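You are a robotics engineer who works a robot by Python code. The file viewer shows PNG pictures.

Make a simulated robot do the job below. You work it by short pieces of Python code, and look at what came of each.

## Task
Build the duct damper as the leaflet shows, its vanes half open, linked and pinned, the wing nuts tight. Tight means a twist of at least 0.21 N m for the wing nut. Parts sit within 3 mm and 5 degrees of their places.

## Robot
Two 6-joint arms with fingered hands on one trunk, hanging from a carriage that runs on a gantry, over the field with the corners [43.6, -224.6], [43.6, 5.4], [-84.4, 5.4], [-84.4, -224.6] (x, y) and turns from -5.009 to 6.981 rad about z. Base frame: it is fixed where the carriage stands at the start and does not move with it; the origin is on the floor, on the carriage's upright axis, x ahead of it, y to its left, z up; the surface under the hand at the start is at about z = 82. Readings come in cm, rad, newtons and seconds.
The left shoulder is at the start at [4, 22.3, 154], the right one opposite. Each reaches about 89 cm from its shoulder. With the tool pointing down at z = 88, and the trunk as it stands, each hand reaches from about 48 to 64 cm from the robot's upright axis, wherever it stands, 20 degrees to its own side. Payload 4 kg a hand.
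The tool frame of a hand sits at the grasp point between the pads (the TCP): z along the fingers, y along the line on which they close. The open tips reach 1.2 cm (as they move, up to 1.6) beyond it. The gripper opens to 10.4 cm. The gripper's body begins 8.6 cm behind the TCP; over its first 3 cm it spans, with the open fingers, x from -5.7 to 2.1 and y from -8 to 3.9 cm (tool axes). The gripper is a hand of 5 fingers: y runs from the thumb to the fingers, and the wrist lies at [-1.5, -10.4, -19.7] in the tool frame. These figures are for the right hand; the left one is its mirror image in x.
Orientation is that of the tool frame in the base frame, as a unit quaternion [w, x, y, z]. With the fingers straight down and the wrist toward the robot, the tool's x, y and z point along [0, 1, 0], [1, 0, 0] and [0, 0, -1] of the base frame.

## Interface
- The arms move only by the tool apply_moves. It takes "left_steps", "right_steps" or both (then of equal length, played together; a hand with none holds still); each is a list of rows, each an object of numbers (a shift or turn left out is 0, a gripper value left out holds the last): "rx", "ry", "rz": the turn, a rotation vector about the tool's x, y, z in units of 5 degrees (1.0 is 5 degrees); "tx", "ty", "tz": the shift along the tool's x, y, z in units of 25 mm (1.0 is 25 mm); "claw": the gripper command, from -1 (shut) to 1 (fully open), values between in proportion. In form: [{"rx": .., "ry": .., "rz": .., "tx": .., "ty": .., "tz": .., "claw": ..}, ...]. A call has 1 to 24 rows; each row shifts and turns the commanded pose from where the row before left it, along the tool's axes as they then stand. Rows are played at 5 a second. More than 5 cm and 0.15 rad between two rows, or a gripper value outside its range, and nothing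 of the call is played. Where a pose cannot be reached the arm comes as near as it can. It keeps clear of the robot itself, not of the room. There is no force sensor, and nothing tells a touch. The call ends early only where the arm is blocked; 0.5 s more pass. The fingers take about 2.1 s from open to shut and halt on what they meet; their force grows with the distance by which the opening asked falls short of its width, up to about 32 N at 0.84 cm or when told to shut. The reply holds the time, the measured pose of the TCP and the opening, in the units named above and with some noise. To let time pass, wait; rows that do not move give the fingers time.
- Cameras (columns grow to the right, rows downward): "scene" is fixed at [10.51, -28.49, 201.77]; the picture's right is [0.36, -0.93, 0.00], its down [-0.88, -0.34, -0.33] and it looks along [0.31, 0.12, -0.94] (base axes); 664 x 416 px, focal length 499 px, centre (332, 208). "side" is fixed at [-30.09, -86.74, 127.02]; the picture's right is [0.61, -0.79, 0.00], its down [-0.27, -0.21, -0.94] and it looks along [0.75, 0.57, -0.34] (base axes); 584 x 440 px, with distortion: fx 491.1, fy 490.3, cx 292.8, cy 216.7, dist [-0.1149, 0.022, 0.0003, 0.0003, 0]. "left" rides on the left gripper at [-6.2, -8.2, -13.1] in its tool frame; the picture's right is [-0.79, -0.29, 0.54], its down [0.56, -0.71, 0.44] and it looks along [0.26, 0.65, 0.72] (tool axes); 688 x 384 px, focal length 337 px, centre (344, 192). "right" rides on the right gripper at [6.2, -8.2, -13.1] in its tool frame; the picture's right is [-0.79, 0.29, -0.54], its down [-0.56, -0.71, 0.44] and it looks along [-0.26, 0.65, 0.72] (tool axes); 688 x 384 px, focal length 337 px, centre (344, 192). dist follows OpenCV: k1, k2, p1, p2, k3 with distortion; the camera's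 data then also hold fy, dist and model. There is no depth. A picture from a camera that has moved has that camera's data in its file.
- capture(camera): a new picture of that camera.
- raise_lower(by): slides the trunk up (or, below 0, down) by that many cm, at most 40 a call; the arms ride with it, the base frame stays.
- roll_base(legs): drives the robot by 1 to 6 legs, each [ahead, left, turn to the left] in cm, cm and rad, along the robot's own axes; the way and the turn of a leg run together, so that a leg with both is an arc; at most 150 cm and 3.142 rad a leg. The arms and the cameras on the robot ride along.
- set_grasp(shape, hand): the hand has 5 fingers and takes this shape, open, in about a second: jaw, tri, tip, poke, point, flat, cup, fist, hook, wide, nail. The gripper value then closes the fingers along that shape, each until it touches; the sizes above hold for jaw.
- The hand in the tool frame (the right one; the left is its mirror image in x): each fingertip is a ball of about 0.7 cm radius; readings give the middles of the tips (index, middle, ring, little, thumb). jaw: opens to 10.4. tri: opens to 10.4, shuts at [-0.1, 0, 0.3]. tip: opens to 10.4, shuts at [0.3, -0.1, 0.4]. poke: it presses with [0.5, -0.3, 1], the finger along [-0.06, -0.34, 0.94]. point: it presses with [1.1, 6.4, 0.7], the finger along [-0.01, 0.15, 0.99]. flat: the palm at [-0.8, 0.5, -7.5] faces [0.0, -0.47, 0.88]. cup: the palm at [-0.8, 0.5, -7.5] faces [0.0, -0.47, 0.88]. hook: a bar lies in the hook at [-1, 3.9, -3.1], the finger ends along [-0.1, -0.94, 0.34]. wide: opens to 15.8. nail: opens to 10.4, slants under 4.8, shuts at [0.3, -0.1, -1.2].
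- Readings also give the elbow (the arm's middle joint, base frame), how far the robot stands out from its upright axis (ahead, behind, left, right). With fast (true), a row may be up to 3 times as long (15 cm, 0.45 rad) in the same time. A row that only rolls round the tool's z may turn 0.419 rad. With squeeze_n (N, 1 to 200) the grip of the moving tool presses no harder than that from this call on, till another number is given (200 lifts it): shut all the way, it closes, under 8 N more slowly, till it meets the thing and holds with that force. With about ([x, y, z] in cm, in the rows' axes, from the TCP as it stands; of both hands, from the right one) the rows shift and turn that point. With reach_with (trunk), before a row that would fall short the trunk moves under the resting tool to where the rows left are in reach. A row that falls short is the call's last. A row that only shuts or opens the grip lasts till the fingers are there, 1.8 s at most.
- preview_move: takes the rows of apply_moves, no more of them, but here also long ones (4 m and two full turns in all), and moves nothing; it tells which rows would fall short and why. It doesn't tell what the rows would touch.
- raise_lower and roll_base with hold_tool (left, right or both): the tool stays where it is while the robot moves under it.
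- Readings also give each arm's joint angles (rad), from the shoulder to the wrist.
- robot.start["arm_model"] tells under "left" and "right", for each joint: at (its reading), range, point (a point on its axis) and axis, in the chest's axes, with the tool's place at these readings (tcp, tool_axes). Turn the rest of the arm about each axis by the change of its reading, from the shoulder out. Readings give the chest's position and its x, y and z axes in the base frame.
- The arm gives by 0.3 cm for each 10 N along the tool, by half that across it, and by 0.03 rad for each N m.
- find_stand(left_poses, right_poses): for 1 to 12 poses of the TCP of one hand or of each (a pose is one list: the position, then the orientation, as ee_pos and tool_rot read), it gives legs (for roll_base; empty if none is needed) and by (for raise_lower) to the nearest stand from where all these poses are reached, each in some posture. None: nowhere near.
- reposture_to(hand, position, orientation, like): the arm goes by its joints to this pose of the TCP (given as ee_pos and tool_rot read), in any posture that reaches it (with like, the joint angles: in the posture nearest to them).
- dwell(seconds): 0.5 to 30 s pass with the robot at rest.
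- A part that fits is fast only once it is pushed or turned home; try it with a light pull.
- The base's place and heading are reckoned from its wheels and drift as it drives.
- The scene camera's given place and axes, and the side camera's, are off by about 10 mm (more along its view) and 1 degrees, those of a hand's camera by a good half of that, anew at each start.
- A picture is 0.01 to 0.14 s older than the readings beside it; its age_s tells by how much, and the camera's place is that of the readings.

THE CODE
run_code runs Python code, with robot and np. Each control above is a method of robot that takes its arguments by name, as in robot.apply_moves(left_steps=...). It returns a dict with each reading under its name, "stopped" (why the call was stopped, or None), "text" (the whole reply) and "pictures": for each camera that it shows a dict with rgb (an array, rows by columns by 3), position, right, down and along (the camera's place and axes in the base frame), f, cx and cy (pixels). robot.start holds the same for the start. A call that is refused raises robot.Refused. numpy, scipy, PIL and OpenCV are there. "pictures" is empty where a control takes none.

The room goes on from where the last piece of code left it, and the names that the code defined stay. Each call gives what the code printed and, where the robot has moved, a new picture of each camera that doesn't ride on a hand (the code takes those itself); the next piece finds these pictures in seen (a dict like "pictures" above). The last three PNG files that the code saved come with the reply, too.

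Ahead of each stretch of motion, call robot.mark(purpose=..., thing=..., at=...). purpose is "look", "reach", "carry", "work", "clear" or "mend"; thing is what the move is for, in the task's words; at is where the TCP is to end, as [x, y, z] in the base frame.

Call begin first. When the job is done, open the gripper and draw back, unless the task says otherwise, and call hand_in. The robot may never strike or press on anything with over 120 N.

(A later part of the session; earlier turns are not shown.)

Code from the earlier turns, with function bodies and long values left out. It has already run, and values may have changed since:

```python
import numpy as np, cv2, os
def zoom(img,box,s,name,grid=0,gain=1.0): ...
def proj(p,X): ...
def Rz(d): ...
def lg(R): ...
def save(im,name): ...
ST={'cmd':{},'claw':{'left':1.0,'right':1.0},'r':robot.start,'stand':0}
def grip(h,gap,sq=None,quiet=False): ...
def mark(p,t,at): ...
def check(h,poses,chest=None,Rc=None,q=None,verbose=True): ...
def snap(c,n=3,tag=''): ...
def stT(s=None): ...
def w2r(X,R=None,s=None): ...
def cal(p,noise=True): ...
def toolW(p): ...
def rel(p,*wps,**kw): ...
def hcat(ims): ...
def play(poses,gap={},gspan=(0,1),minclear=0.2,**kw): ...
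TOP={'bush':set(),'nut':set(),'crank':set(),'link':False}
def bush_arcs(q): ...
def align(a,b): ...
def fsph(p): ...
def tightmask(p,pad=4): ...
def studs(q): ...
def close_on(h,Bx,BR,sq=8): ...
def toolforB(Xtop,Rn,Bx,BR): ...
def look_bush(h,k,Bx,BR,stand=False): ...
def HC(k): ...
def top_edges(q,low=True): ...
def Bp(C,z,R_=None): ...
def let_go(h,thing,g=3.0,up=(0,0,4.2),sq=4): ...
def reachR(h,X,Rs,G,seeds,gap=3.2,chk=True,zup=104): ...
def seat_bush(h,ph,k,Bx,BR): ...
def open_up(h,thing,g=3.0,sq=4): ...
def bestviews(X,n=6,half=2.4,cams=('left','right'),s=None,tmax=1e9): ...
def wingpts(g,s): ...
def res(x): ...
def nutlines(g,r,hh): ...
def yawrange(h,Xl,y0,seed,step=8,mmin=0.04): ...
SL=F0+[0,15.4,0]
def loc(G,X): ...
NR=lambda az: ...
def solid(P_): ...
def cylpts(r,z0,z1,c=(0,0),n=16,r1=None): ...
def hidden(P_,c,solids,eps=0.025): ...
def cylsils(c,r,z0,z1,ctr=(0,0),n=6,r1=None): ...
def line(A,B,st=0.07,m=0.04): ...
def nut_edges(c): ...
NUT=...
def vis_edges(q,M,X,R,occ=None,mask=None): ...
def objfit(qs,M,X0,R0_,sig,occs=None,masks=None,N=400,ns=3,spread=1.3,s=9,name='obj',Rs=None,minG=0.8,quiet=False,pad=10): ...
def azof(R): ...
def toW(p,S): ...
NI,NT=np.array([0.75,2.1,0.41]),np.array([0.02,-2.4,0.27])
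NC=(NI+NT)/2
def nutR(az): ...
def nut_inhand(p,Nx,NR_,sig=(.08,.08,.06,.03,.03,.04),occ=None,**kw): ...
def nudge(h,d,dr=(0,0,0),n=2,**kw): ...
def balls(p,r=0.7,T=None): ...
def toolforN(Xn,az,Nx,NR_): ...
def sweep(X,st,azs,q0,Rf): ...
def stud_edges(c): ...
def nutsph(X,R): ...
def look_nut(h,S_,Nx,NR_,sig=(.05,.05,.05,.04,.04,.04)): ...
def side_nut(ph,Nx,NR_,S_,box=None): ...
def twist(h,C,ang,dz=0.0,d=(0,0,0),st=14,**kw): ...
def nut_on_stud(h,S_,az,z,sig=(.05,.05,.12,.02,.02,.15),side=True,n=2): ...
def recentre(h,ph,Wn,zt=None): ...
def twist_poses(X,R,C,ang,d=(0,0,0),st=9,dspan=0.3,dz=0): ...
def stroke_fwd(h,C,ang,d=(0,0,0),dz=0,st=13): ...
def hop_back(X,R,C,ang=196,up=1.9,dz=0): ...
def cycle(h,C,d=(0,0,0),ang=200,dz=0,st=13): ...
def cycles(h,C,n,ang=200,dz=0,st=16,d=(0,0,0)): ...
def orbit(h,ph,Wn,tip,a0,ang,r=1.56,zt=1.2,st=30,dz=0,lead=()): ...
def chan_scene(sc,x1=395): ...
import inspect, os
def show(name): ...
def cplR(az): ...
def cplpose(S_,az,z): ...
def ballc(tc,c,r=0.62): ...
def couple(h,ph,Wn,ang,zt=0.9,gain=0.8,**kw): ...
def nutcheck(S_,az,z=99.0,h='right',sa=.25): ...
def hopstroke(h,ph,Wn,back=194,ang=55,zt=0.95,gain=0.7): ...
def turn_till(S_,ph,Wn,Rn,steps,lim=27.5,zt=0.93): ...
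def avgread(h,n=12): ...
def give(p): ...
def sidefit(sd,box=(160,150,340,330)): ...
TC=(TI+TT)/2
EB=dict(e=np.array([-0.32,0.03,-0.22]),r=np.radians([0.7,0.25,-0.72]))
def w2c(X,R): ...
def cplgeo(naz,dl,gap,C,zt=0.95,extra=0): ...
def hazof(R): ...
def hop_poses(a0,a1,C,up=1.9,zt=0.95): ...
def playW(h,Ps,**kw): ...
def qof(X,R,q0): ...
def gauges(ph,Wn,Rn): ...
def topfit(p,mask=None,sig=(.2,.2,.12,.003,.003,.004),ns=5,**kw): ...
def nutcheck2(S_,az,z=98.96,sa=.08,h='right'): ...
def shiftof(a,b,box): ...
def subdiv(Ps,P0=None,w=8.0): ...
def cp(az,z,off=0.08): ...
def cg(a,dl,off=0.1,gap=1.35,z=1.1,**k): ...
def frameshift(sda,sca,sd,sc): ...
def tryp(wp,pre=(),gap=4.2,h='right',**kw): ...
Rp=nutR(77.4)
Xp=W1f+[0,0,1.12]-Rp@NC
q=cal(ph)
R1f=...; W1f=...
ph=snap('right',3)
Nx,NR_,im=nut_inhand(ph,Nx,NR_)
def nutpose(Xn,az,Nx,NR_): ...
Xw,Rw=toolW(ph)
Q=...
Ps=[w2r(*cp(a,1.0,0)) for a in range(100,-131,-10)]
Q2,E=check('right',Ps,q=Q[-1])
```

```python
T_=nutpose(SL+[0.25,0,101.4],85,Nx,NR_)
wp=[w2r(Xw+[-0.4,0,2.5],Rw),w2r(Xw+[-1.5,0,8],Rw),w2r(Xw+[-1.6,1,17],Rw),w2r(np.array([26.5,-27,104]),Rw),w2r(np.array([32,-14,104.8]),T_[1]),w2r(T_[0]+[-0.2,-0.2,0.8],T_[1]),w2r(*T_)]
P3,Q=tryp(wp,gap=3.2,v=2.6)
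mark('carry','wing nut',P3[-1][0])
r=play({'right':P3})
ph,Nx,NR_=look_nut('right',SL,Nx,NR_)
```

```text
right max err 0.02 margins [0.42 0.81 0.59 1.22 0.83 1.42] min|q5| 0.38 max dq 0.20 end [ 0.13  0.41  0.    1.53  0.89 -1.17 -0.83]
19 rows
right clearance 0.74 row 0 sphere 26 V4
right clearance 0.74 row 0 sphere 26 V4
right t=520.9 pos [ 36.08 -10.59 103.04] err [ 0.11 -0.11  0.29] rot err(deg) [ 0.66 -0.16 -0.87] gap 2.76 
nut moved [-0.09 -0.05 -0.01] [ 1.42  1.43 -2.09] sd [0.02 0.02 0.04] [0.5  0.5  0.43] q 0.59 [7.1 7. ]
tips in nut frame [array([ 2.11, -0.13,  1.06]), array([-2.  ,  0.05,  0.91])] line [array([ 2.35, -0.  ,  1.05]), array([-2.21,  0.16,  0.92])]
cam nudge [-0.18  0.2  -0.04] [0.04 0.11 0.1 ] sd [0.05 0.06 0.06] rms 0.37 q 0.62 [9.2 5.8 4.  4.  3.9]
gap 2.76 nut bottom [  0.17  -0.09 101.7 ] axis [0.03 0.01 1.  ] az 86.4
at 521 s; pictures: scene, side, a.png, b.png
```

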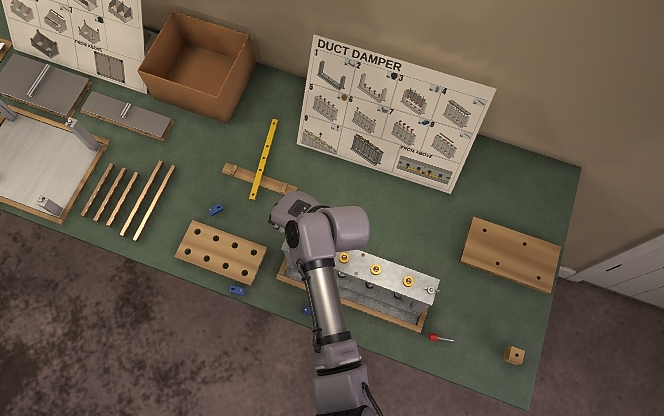

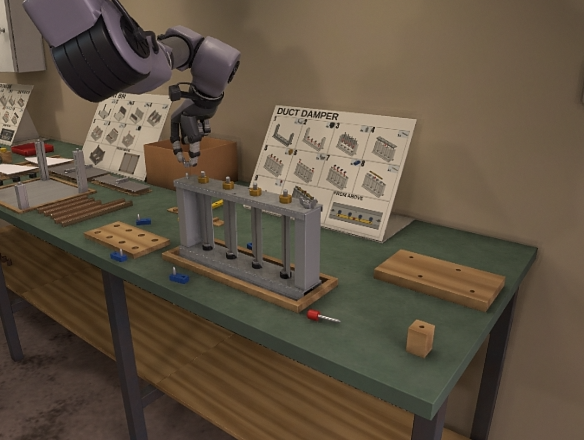

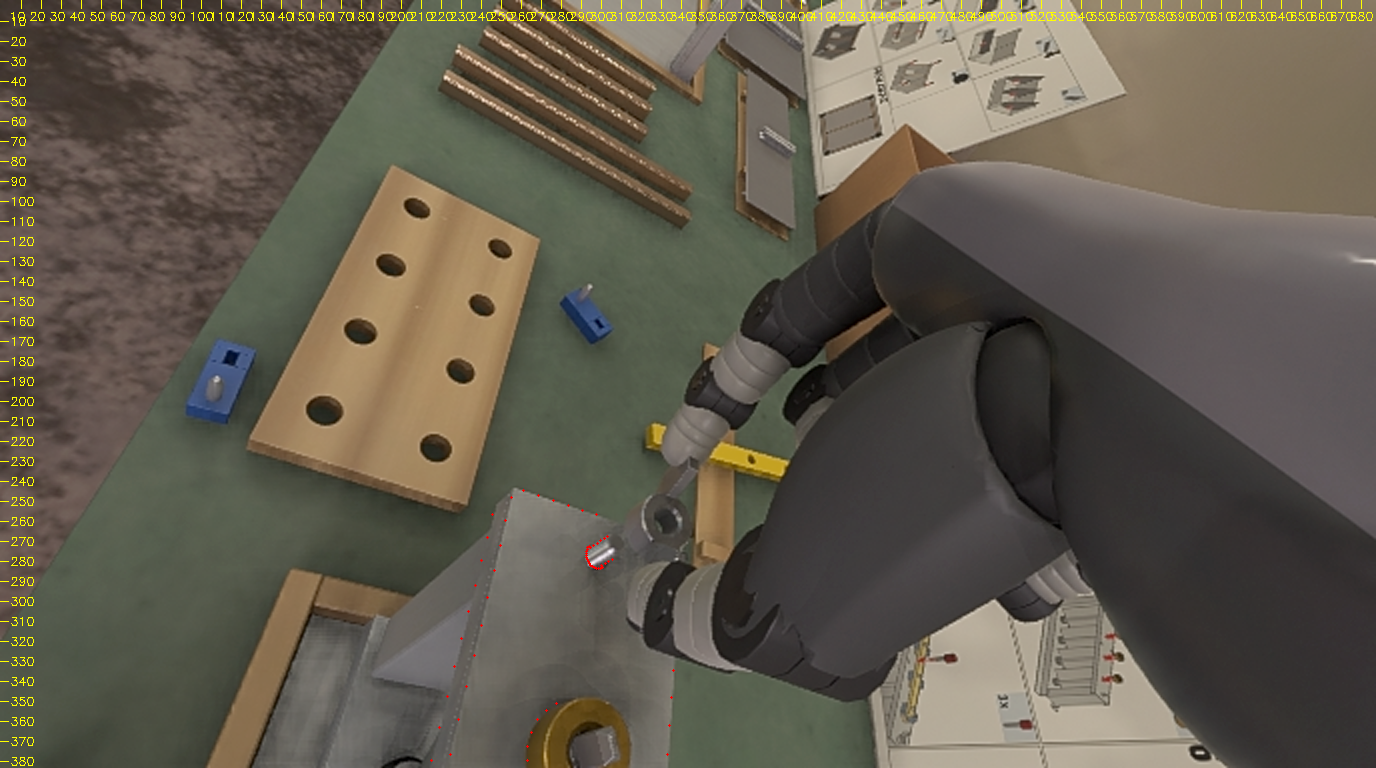

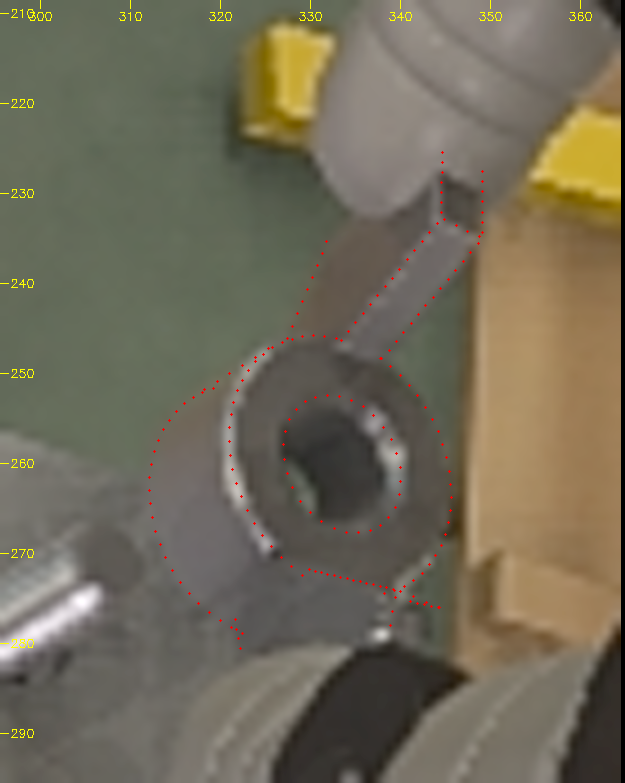

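```python
def tgt(ph,Xn,Nx,NR_,keep=True):
    Xw,Rw=toolW(ph);Rn=Rw@NR_;R=Rw if keep else align(Rn[:,2],[0,0,1])@Rw
    return (np.array(Xn,float)-R@Nx,R)
T_=tgt(ph,SL+[0,0,100.6],Nx,NR_)
mark('carry','wing nut',T_[0])
r=rel(ph,T_,n=4,minclear=-2)
ph,Nx,NR_=look_nut('right',SL,Nx,NR_,sig=(.04,.04,.04,.02,.02,.02))
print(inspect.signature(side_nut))
sd=snap('side',8);qs=cal(sd);u=proj(qs,SL+[0,0,100.3]).astype(int);Xw,Rw=toolW(ph);Wn=Xw+Rw@Nx;Rn=Rw@NR_
save(zoom(sd['rgb'],(u[0]-16,u[1]-18,u[0]+18,u[1]+12),24,None,10,1.4),'c.png')
```

```text
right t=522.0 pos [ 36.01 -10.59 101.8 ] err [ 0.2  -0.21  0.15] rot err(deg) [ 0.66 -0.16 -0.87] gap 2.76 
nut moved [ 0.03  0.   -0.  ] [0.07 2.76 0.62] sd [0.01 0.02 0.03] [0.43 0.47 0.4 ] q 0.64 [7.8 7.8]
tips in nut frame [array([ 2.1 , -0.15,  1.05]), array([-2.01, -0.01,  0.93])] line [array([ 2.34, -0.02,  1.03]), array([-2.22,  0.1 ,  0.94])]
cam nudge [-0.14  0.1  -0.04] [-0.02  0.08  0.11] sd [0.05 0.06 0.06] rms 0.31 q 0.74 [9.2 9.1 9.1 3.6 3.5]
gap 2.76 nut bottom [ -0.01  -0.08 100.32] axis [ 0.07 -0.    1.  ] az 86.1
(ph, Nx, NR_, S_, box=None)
at 522 s; pictures: scene, side, a.png, b.png, c.png
```

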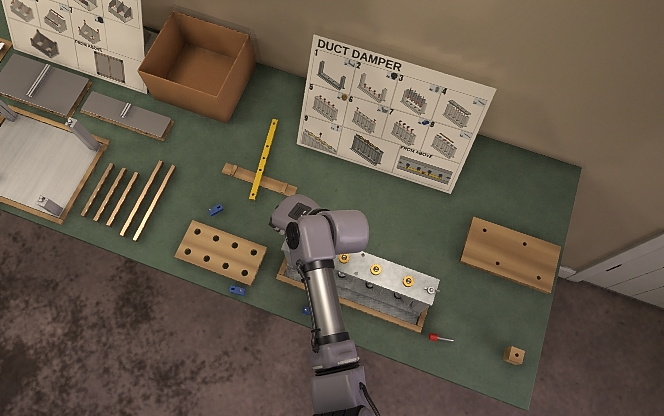

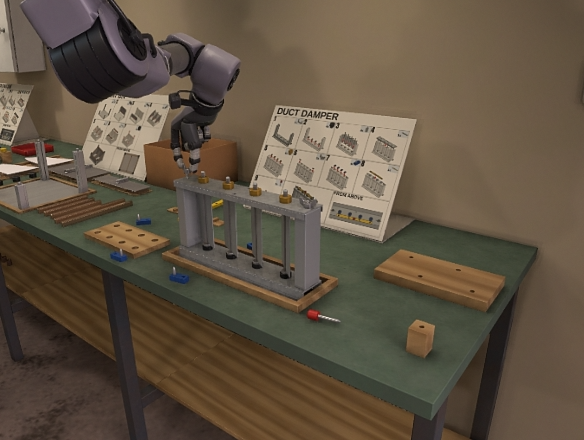

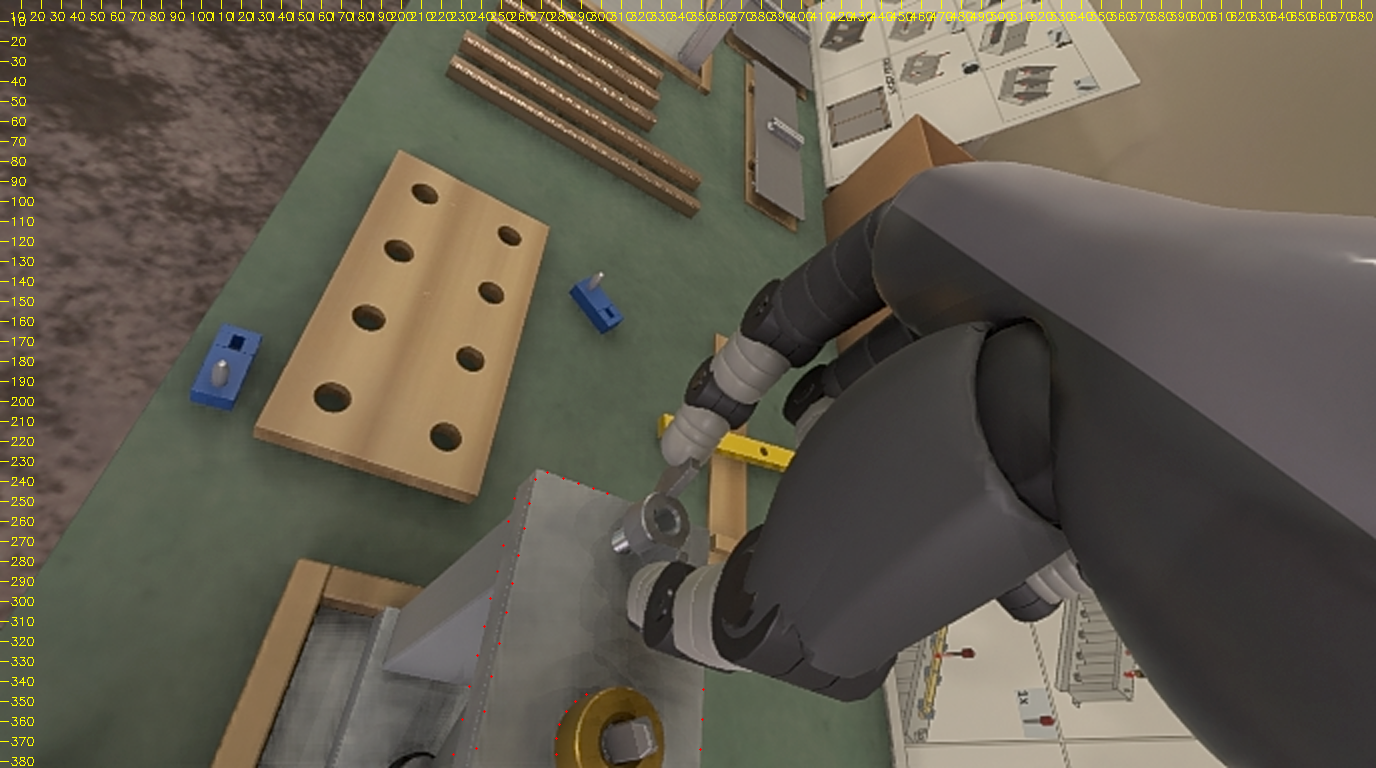

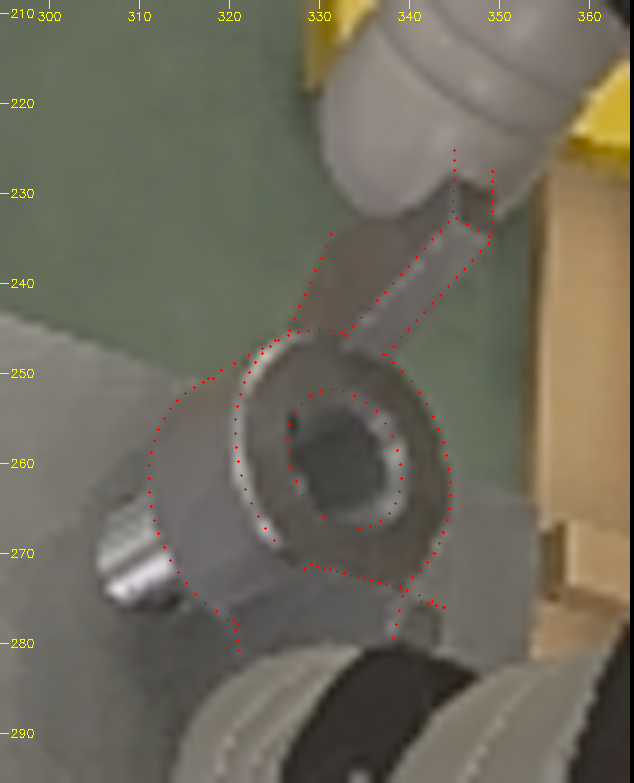

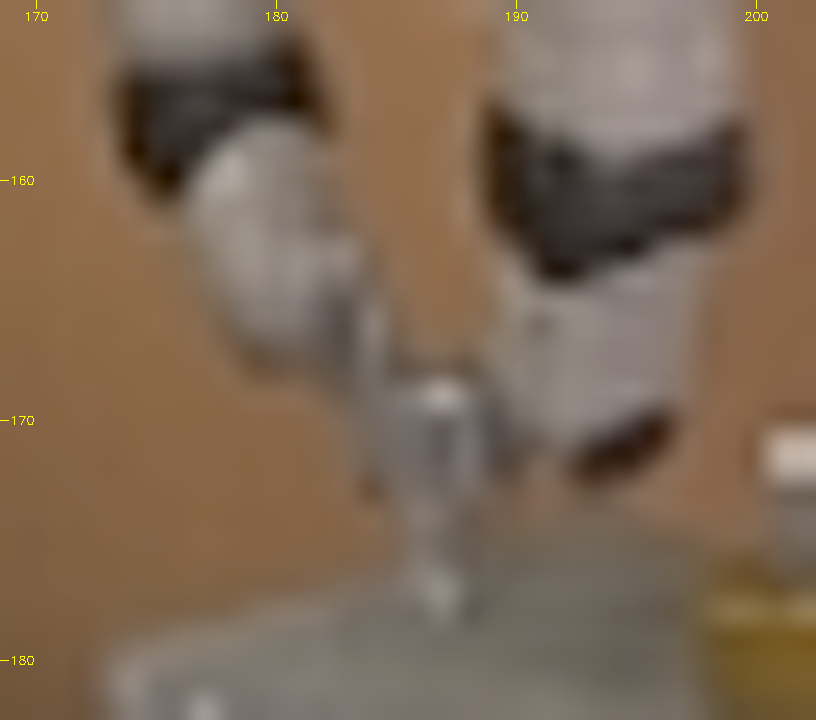

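```python
Xw,Rw=toolW(ph)
T_=(Xw+[-0.02,0.09,-0.82],Rw)
mark('carry','wing nut',T_[0])
r=rel(ph,(Xw+[-0.02,0.09,-0.2],Rw),T_,n=5,minclear=-2)
Nx0,NR0=Nx.copy(),NR_.copy()
ph,Nx,NR_=look_nut('right',SL,Nx,NR_,sig=(.05,.05,.06,.03,.03,.03))
sd=snap('side',8);save(zoom(sd['rgb'],(u[0]-16,u[1]-18,u[0]+18,u[1]+12),24,None,10,1.4),'c.png')
```

```text
right t=523.2 pos [ 35.93 -10.56 101.01] err [ 0.14 -0.27  0.18] rot err(deg) [ 0.66 -0.16 -0.87] gap 2.78 
nut moved [ 0.03 -0.04  0.02] [ 1.03 -2.96 -0.07] sd [0.02 0.02 0.04] [0.45 0.44 0.35] q 0.70 [8.1 8. ]
tips in nut frame [array([ 2.09, -0.08,  1.09]), array([-2.13,  0.03,  0.93])] line [array([ 2.38, -0.04,  1.11]), array([-2.18,  0.07,  0.9 ])]
cam nudge [-0.23 -0.03 -0.03] [-0.01  0.09  0.01] sd [0.05 0.06 0.07] rms 0.35 q 0.61 [6.8 4.3 3.7 3.7 3.6]
gap 2.78 nut bottom [-0.09 -0.18 99.5 ] axis [0.03 0.03 1.  ] az 85.9
at 523 s; pictures: scene, side, a.png, b.png, c.png
```

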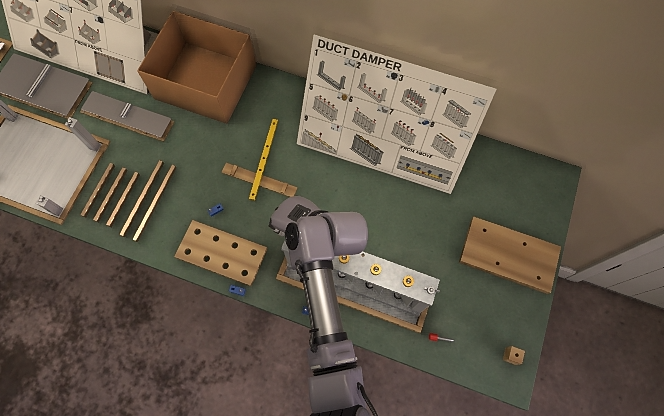

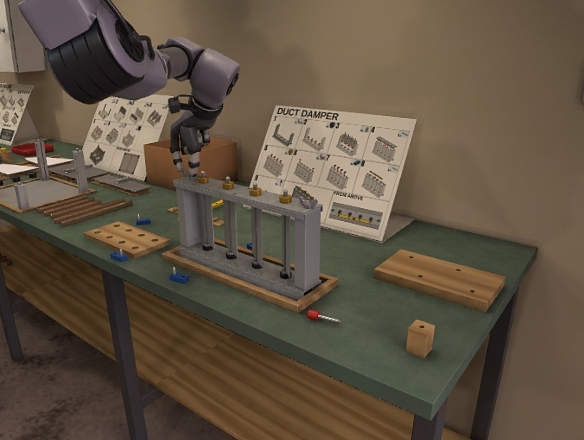

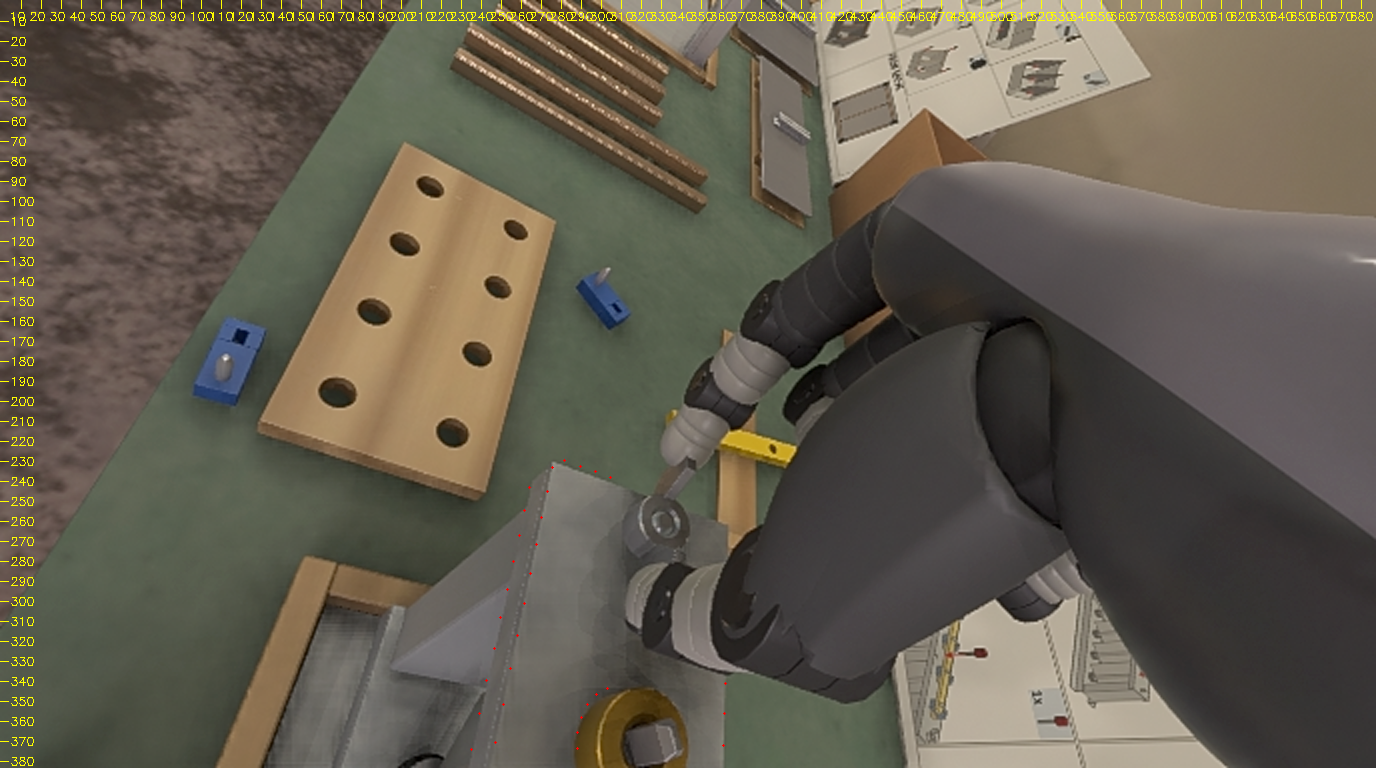

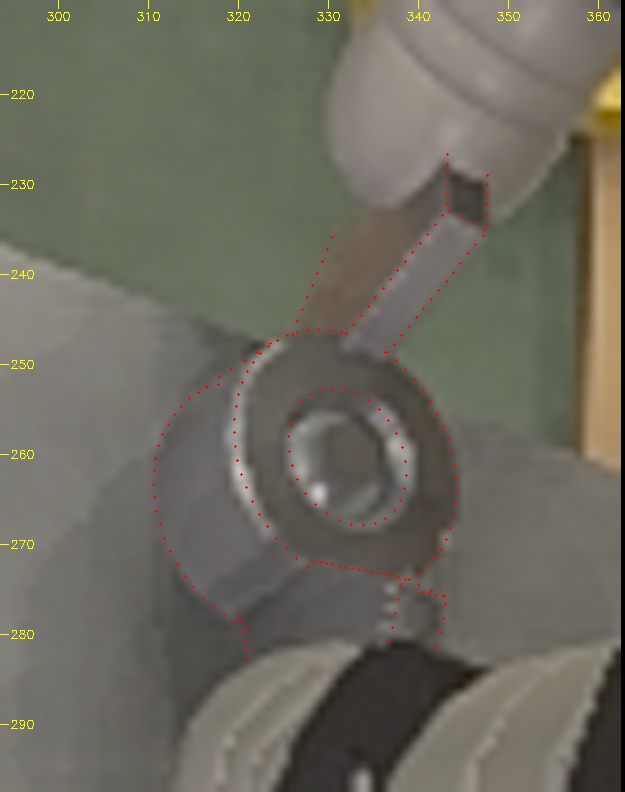

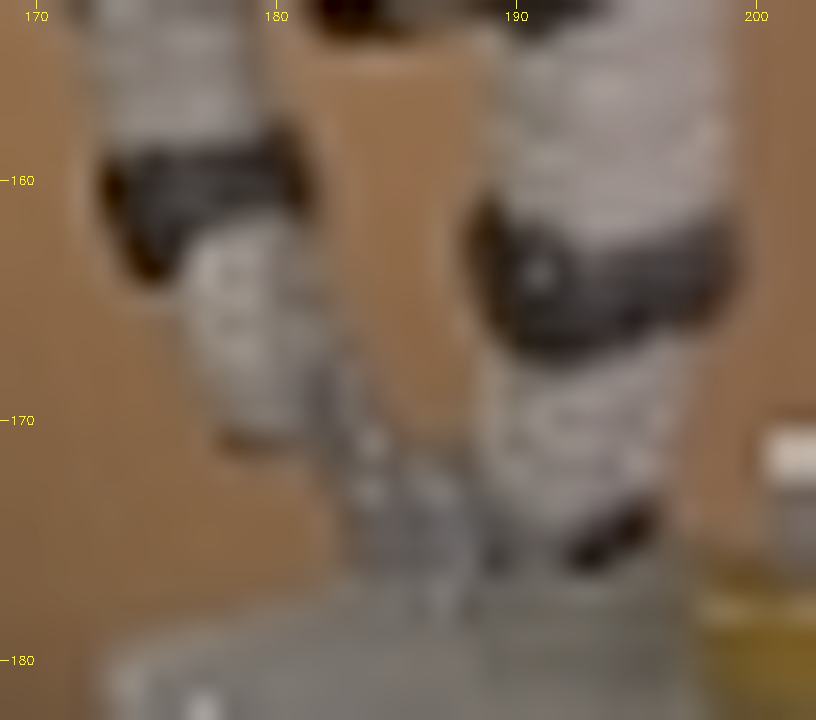

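```python
give(ph)
Xw,Rw=toolW(ph);Wn=Xw+Rw@Nx;Xc,Rc=ph['cmd'];A,t=stT(ST['stand'])
EB['e']=Xw-(Wn-SL)*[1,1,0]-(A@Xc+t);EB['r']=np.radians([0.65,0.0,-0.75]);print(EB)
TOP['nut'].add(1)
C=SL+[0,0,99.43]
mark('clear','wing nut',Xc+[0,0,2])
r=grip('right',4.1,6)
S2=[cp(87,1.6,0),cp(93,2.5,0),cp(101,2.9,0),cp(118,2.9,0),cp(132,2.9,0),cp(138,2.9,0),cp(138,2.9,0),cp(137,2.5,0),cp(134,1.8,0),cp(131,1.2,0),cp(129,1.0,0)]
Q,E=check('right',[w2c(*p) for p in S2])
mark('reach','wing nut',w2c(*S2[-1])[0])
r=playW('right',S2[:8],gap={'right':1.35},gspan=(2/8,5/8))
def nutcheck3(S_,az,z,sa=.2,h='right',sz=.1):
    ph=snap(h,3);im2=topfit(ph,tightmask(ph,7),extra=studs,sig=(.25,.25,.15,.004,.004,.005),ns=8);q=cal(ph)
    Wn,Rn,im=objfit([q],NUT,S_+[0,0,z],Rz(az),(.15,.15,sz,.015,.015,sa),occs=[toW(ph,fsph(ph)-[0,0,0,0.1])],name='nut',N=1500,ns=4,pad=22,minG=0.6)
    Xw,Rw=toolW(ph);print('nut',Wn-S_,'az %.1f'%azof(Rn),'hand az %.1f lead %.1f'%(hazof(Rw),(hazof(Rw)-azof(Rn))%180),'centre off',Xw+Rw@TC-Wn,'tips',ph['tips'][0],ph['tips'][4]);gauges(ph,Wn,Rn)
    Xc,Rc=ph['cmd'];A,t=stT(ph['stand']);e=Xw-(Wn-S_)*[1,1,0]-(A@Xc+t);print('bias',e,np.degrees(lg(ph['R']@Rc.T)));ph['bias']=e
    save(hcat([im,im2[::2,::2]]),'a.png');return ph,Wn,Rn
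ph,Wn,Rn=nutcheck3(SL,86,99.43)
```

```text
330 az   88.4 cam-cmd [-0.13 -0.25  0.02] read-cmd [ 0.14 -0.27  0.18] rot cam [ 0.61 -0.06 -0.68] read [ 0.66 -0.16 -0.87] thumb [-0.01 -2.34  0.25]
{'e': array([-0.04, -0.07,  0.02]), 'r': array([ 0.01,  0.  , -0.01])}
right t=524.7 pos [ 35.98 -10.53 100.96] err [ 0.19 -0.24  0.13] rot err(deg) [ 0.66 -0.16 -0.87] gap 4.13 
tips [[0.82, 2.61, 0.42], [-0.94, -0.43, -4.83], [-2.53, -0.79, -5.62], [-4.19, -1.03, -6.29], [0.0, -2.92, 0.32]]
right max err 0.02 margins [1.28 0.75 1.   1.82 0.3  1.28] min|q5| 1.14 max dq 0.31 end [ 0.45  0.36  0.    1.06  1.   -1.58 -1.62]
right clearance 0.82 row 0 sphere 9 S1
right t=526.9 pos [ 35.67 -10.41 102.63] err [ 0.06 -0.22  0.33] rot err(deg) [ 0.5   0.02 -0.46] gap 1.55 
cam nudge [-0.07  0.09 -0.18] [-0.01  0.03  0.24] sd [0.06 0.06 0.05] rms 0.17 q 1.00 [11.6 11.6 11.6 11.6 11.6]
nut moved [-0.    0.04 -0.01] [-0.23  0.22  0.52] sd [0.   0.04 0.06] [0.42 0.32 0.16] q 0.81 [10.2 10.2 10.2 10.2]
nut [-0.01  0.04 99.42] az 86.5 hand az 137.5 lead 50.9 centre off [-0.12  0.04  2.54] tips [0.58 1.07 0.31] [ 0.06 -1.26  0.17]
index (along,across,z) [0.77 1.08 2.56] thumb [-0.71 -0.82  2.71] dq cam [-0.65  0.25  0.99  0.8   0.13  0.5 ] joints [-0.29  0.51  0.52  0.94  0.19  0.48]
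bias [-0.16 -0.03  0.06] [ 0.5   0.02 -0.46]
at 527 s; pictures: scene, side, a.png
```

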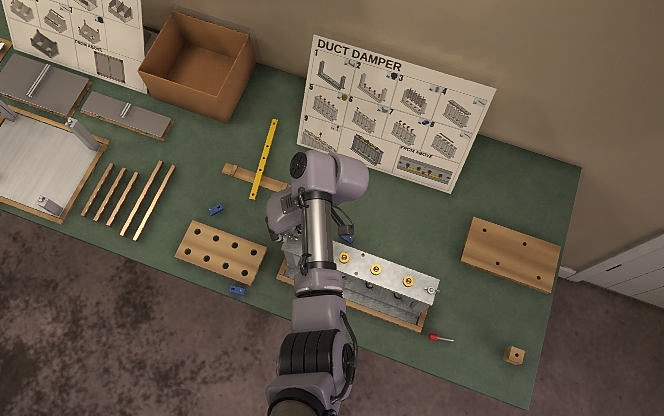

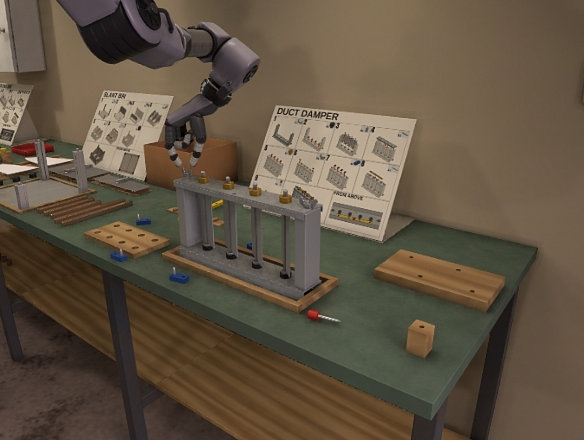

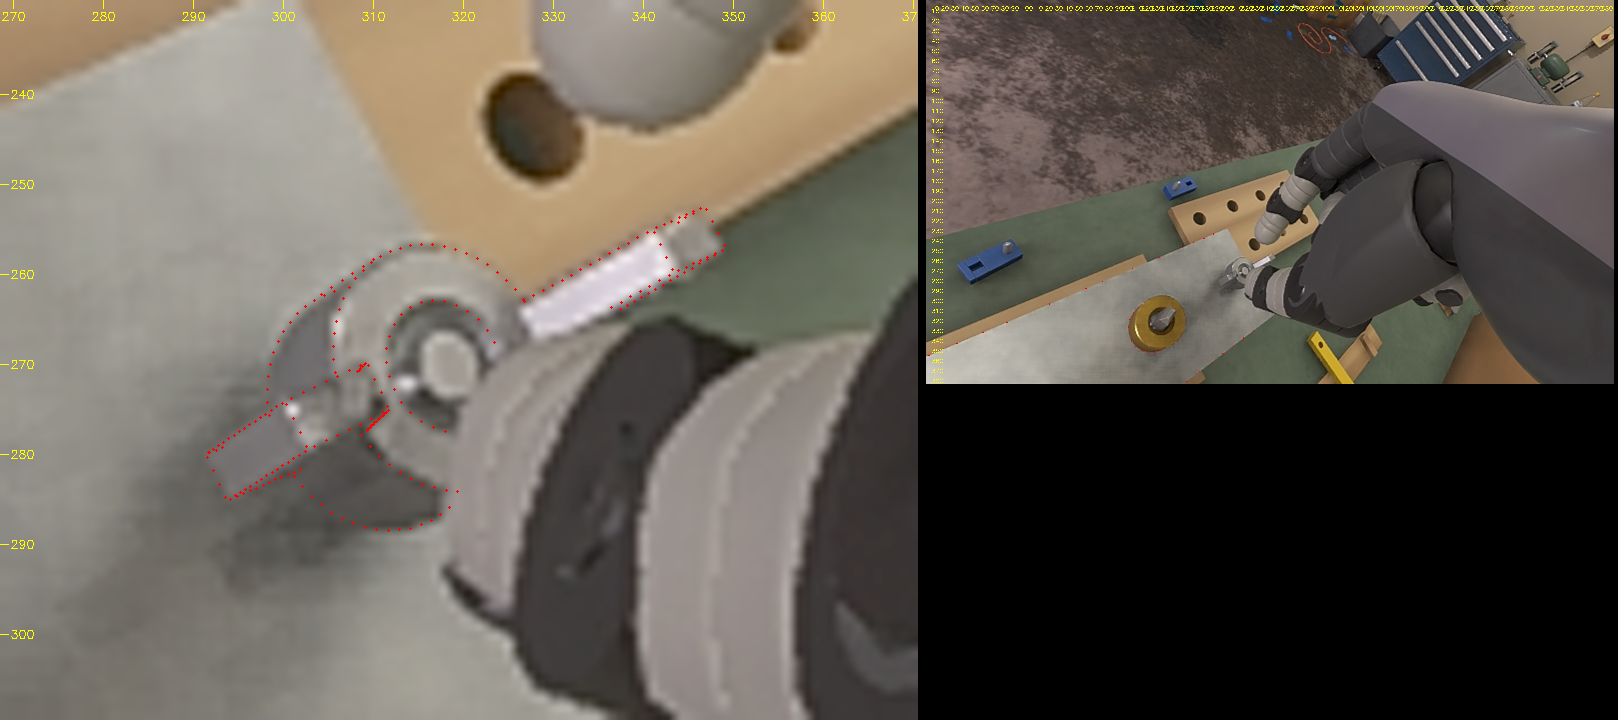

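```python
EB['e']=np.array([-0.18,0.0,0.0])
def strokeP(a0,a1,z,st=21,ease=(True,True)):
    n=int(np.ceil((a0-a1)/st))+int(ease[0])*0+1;w=np.ones(n)
    if ease[0]: w[0]=0.6
    if ease[1]: w[-1]=0.45
    s=np.cumsum(w)/w.sum();return [cp(a0+(a1-a0)*t,z,0) for t in s]
mark('work','wing nut',w2c(*cp(0,1,0))[0])
r=playW('right',[cp(134,1.8,0),cp(131,1.2,0),cp(128,0.98,0)]+strokeP(128,60,0.98))
ph,Wn,Rn=nutcheck3(SL,28,99.42)
```

```text
right clearance 0.98 row 7 sphere 8 studL
right t=529.0 pos [ 35.89 -10.86 101.12] err [ 0.07 -0.16  0.32] rot err(deg) [ 0.49 -0.01 -0.61] gap 1.27 
cam nudge [-0.22  0.21 -0.08] [-0.03  0.08  0.24] sd [0.05 0.07 0.07] rms 0.31 q 0.74 [8.1 6.9 6.9 5.6 5.3]
nut moved [-0.04  0.05  0.01] [0.15 1.21 0.04] sd [0.04 0.01 0.06] [0.38 0.41 0.19] q 0.69 [8.2 8.2 8.2 8.1]
nut [-0.07  0.05 99.43] az 28.0 hand az 60.2 lead 32.2 centre off [0.11 0.01 1.04] tips [0.68 1.25 0.38] [ 0.   -1.6   0.32]
index (along,across,z) [1.28 0.69 1.06] thumb [-1.21 -0.86  1.06] dq cam [-0.29 -0.04  0.37 -0.08  0.14  0.75] joints [-0.19  0.39  0.29  0.32  0.27  0.9 ]
bias [-0.07  0.02  0.06] [ 0.49 -0.01 -0.61]
at 529 s; pictures: scene, side, a.png
```

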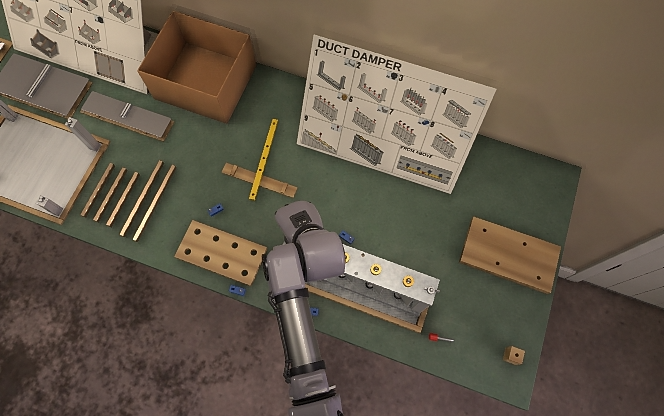

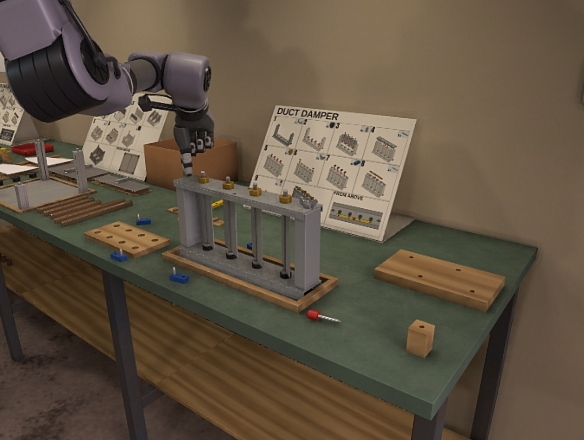

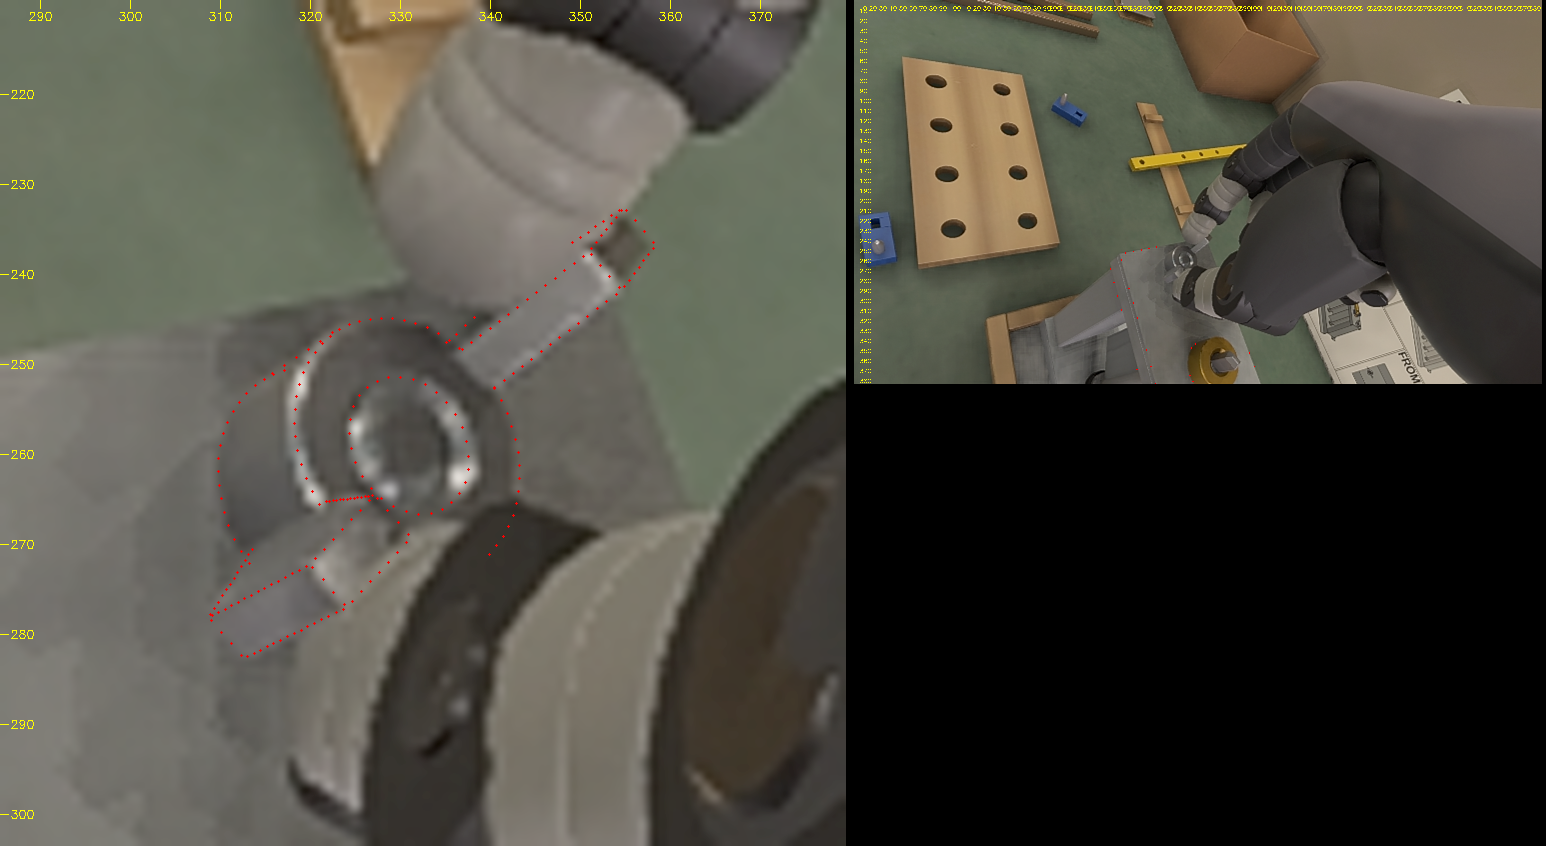

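```python
EB['e']=np.array([-0.13,0.0,0.03])
r=playW('right',strokeP(60,-64,0.96))
ph,Wn,Rn=nutcheck3(SL,-96,99.39)
```

```text
right clearance 0.76 row 4 sphere 8 studL
right t=531.0 pos [ 35.24 -10.92 100.88] err [ 0.11 -0.24  0.13] rot err(deg) [ 0.01  0.   -0.92] gap 1.56 
cam nudge [-0.25  0.17 -0.08] [ 0.17 -0.28  0.3 ] sd [0.06 0.03 0.11] rms 0.26 q 0.98 [11.8 11.8 11.8 11.8 11.8]
nut moved [ 0.03  0.16 -0.06] [ 0.38 -0.21 -0.01] sd [0.01 0.04 0.06] [0.46 0.34 0.18] q 0.73 [10.1 10.1 10.1 10.1]
nut [ 0.03  0.17 99.33] az -96.0 hand az -63.8 lead 32.2 centre off [ 0.04 -0.09  1.07] tips [0.65 1.22 0.4 ] [ 0.01 -1.61  0.35]
index (along,across,z) [1.24 0.77 1.1 ] thumb [-1.23 -0.77  1.03] dq cam [-0.19 -0.04  0.55  0.33 -0.17  0.44] joints [ 0.34  0.36 -0.12  0.77 -0.38  0.44]
bias [-0.1  -0.09  0.04] [ 0.01  0.   -0.92]
at 531 s; pictures: scene, side, a.png
```

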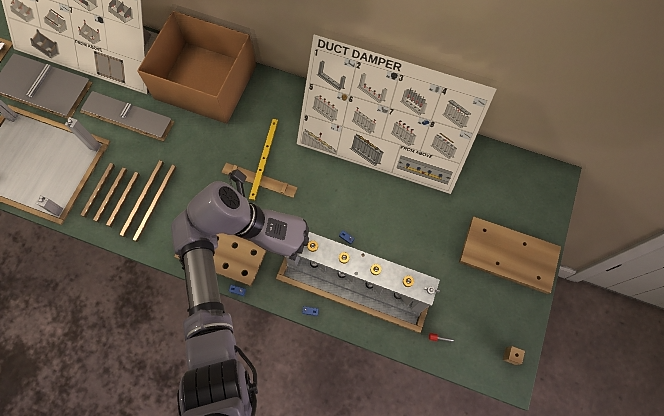

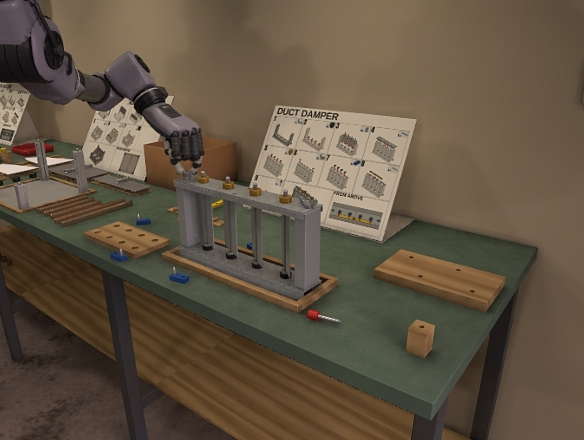

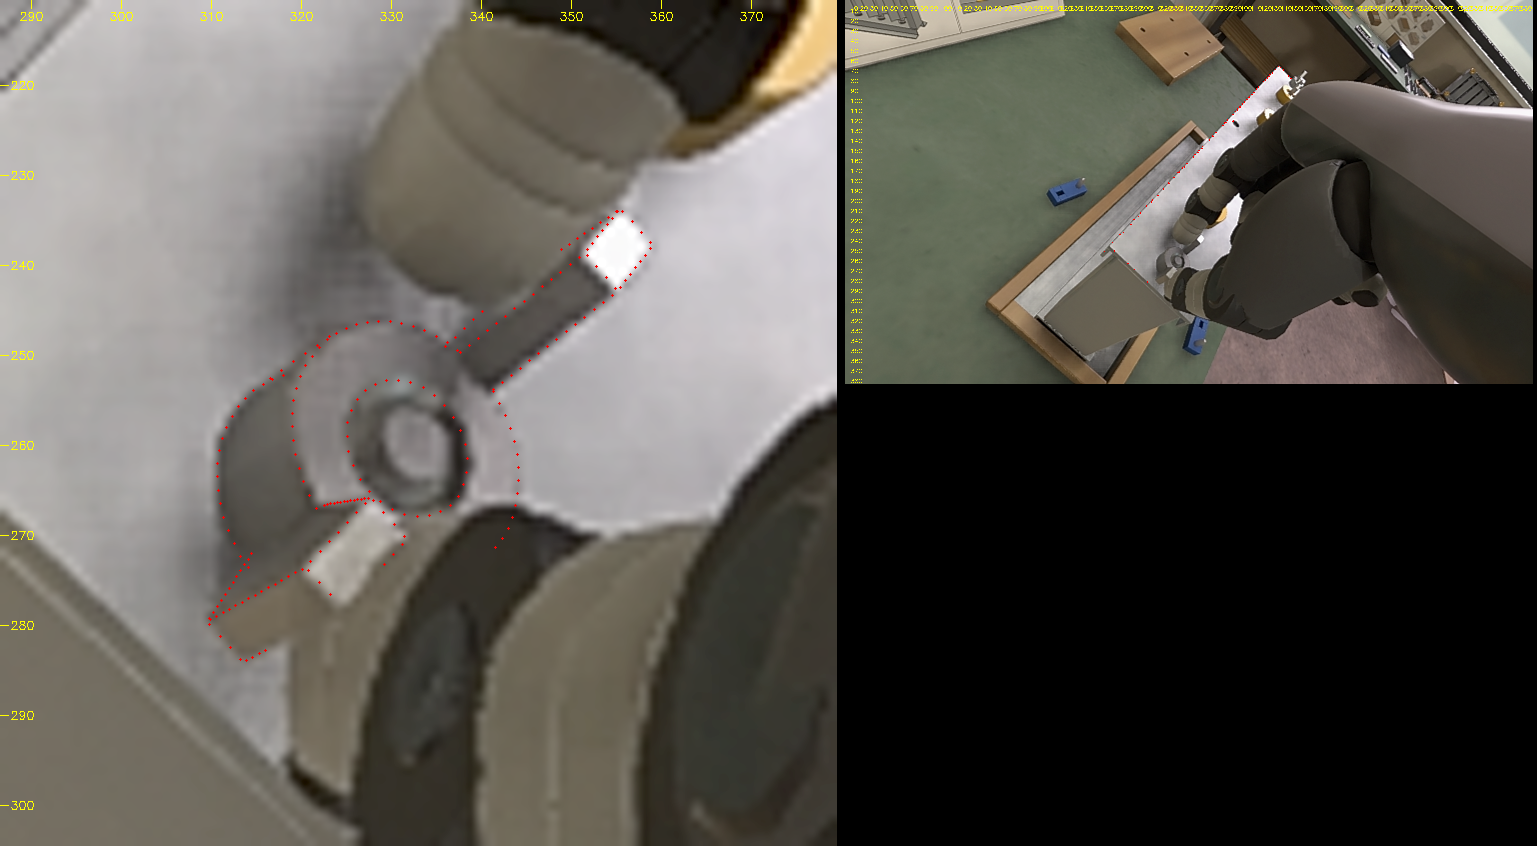

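```python
EB['e']=np.array([-0.12,-0.03,0.04]);EB['r']=np.radians([0.35,0.0,-0.7])
def cycle(a0,a1,a2,z=0.97,dz=0.05):
    """hop from a0 back to a1, stroke to a2"""
    P_=[cp(a0+5,z+.5,0),cp(a0+11,z+1.3,0),cp(a0+18,z+1.85,0)];m=int(np.ceil((a1-8-a0-18)/22.5))
    P_+=[cp(a,z+1.85,0) for a in np.linspace(a0+18,a1-8,m+1)[1:]]+[cp(a1,z+1.75,0),cp(a1+1,z+1.1,0),cp(a1-2,z+.4,0),cp(a1-8,z,0)]
    if a2 is not None:
        n=int(np.ceil((a1-8-a2-10)/22.5));P_+=[cp(a,z,0) for a in np.linspace(a1-8,a2+10,n+1)[1:]]+[cp(a2,z,0)]
    return P_
turned=182.5;zb=99.43-turned/3600
for i in range(3):
    zb-=0.05;C=SL+[0,0,zb+0.02]
    P_=cycle(-64,130,-64);r=playW('right',P_,quiet=True)
    ph,Wn,Rn=nutcheck3(SL,-96,zb,sa=0.1);turned+=180
    if abs(azof(Rn)+96)>6: break
print(len(P_),turned,zb)
```

```text
right clearance 0.90 row 18 sphere 8 studL
cam nudge [-0.16  0.1  -0.05] [ 0.15 -0.28  0.35] sd [0.06 0.03 0.09] rms 0.26 q 0.93 [11.7 11.7 11.7 11.7 11.7]
nut moved [ 0.03  0.03 -0.04] [ 0.75 -0.6   0.49] sd [0.01 0.04 0.06] [0.42 0.36 0.19] q 0.77 [10.1 10.1 10.1 10.1]
nut [ 0.04  0.05 99.28] az -95.5 hand az -63.8 lead 31.7 centre off [ 0.02 -0.04  0.93] tips [0.65 1.22 0.4 ] [ 0.04 -1.44  0.26]
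index (along,across,z) [1.19 0.74 0.95] thumb [-1.14 -0.69  1.01] dq cam [-0.58  0.07  1.05  0.48  0.18  0.47] joints [ 0.01  0.32  0.3   0.77 -0.12  0.54]
bias [-0.1  -0.07 -0.07] [ 0.65 -0.12 -0.97]
right clearance 0.88 row 18 sphere 8 studL
cam nudge [-0.23  0.25 -0.08] [ 0.15 -0.26  0.12] sd [0.06 0.03 0.12] rms 0.22 q 0.99 [11.8 11.8 11.8 11.8 11.8]
nut moved [ 0.02  0.17 -0.04] [ 0.28 -0.3  -0.02] sd [0.01 0.04 0.06] [0.4  0.32 0.16] q 0.75 [10.1 10.1 10.  10. ]
nut [ 0.03  0.18 99.24] az -96.0 hand az -63.7 lead 32.3 centre off [-0.01 -0.03  0.99] tips [0.66 1.3  0.36] [ 0.   -1.5   0.31]
index (along,across,z) [1.25 0.74 1.02] thumb [-1.18 -0.8   1.  ] dq cam [-0.39 -0.13  0.72  0.13  0.05  0.55] joints [-0.09  0.21  0.5   0.49 -0.19  0.31]
bias [-0.13 -0.06 -0.01] [ 0.32 -0.26 -0.5 ]
right clearance 0.85 row 18 sphere 8 studL
cam nudge [-0.22  0.3  -0.12] [ 0.23 -0.26  0.2 ] sd [0.06 0.03 0.11] rms 0.24 q 0.96 [11.7 11.7 11.7 11.7 11.7]
nut moved [ 0.02  0.18 -0.03] [ 0.41 -0.66 -0.01] sd [0.01 0.04 0.05] [0.42 0.32 0.17] q 0.73 [10.2 10.1 10.1 10.1]
nut [ 0.03  0.18 99.2 ] az -96.0 hand az -63.7 lead 32.3 centre off [-0.01  0.03  1.1 ] tips [0.66 1.3  0.36] [ 0.   -1.5   0.31]
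index (along,across,z) [1.19 0.74 1.12] thumb [-1.24 -0.8   1.12] dq cam [-0.38 -0.13  1.04  0.29 -0.15  0.29] joints [-0.12  0.21  0.8   0.59 -0.39  0.25]
bias [-0.13 -0.    0.11] [ 0.53 -0.13 -0.74]
24 722.5 99.22930555555557
at 547 s; pictures: scene, side, a.png
```

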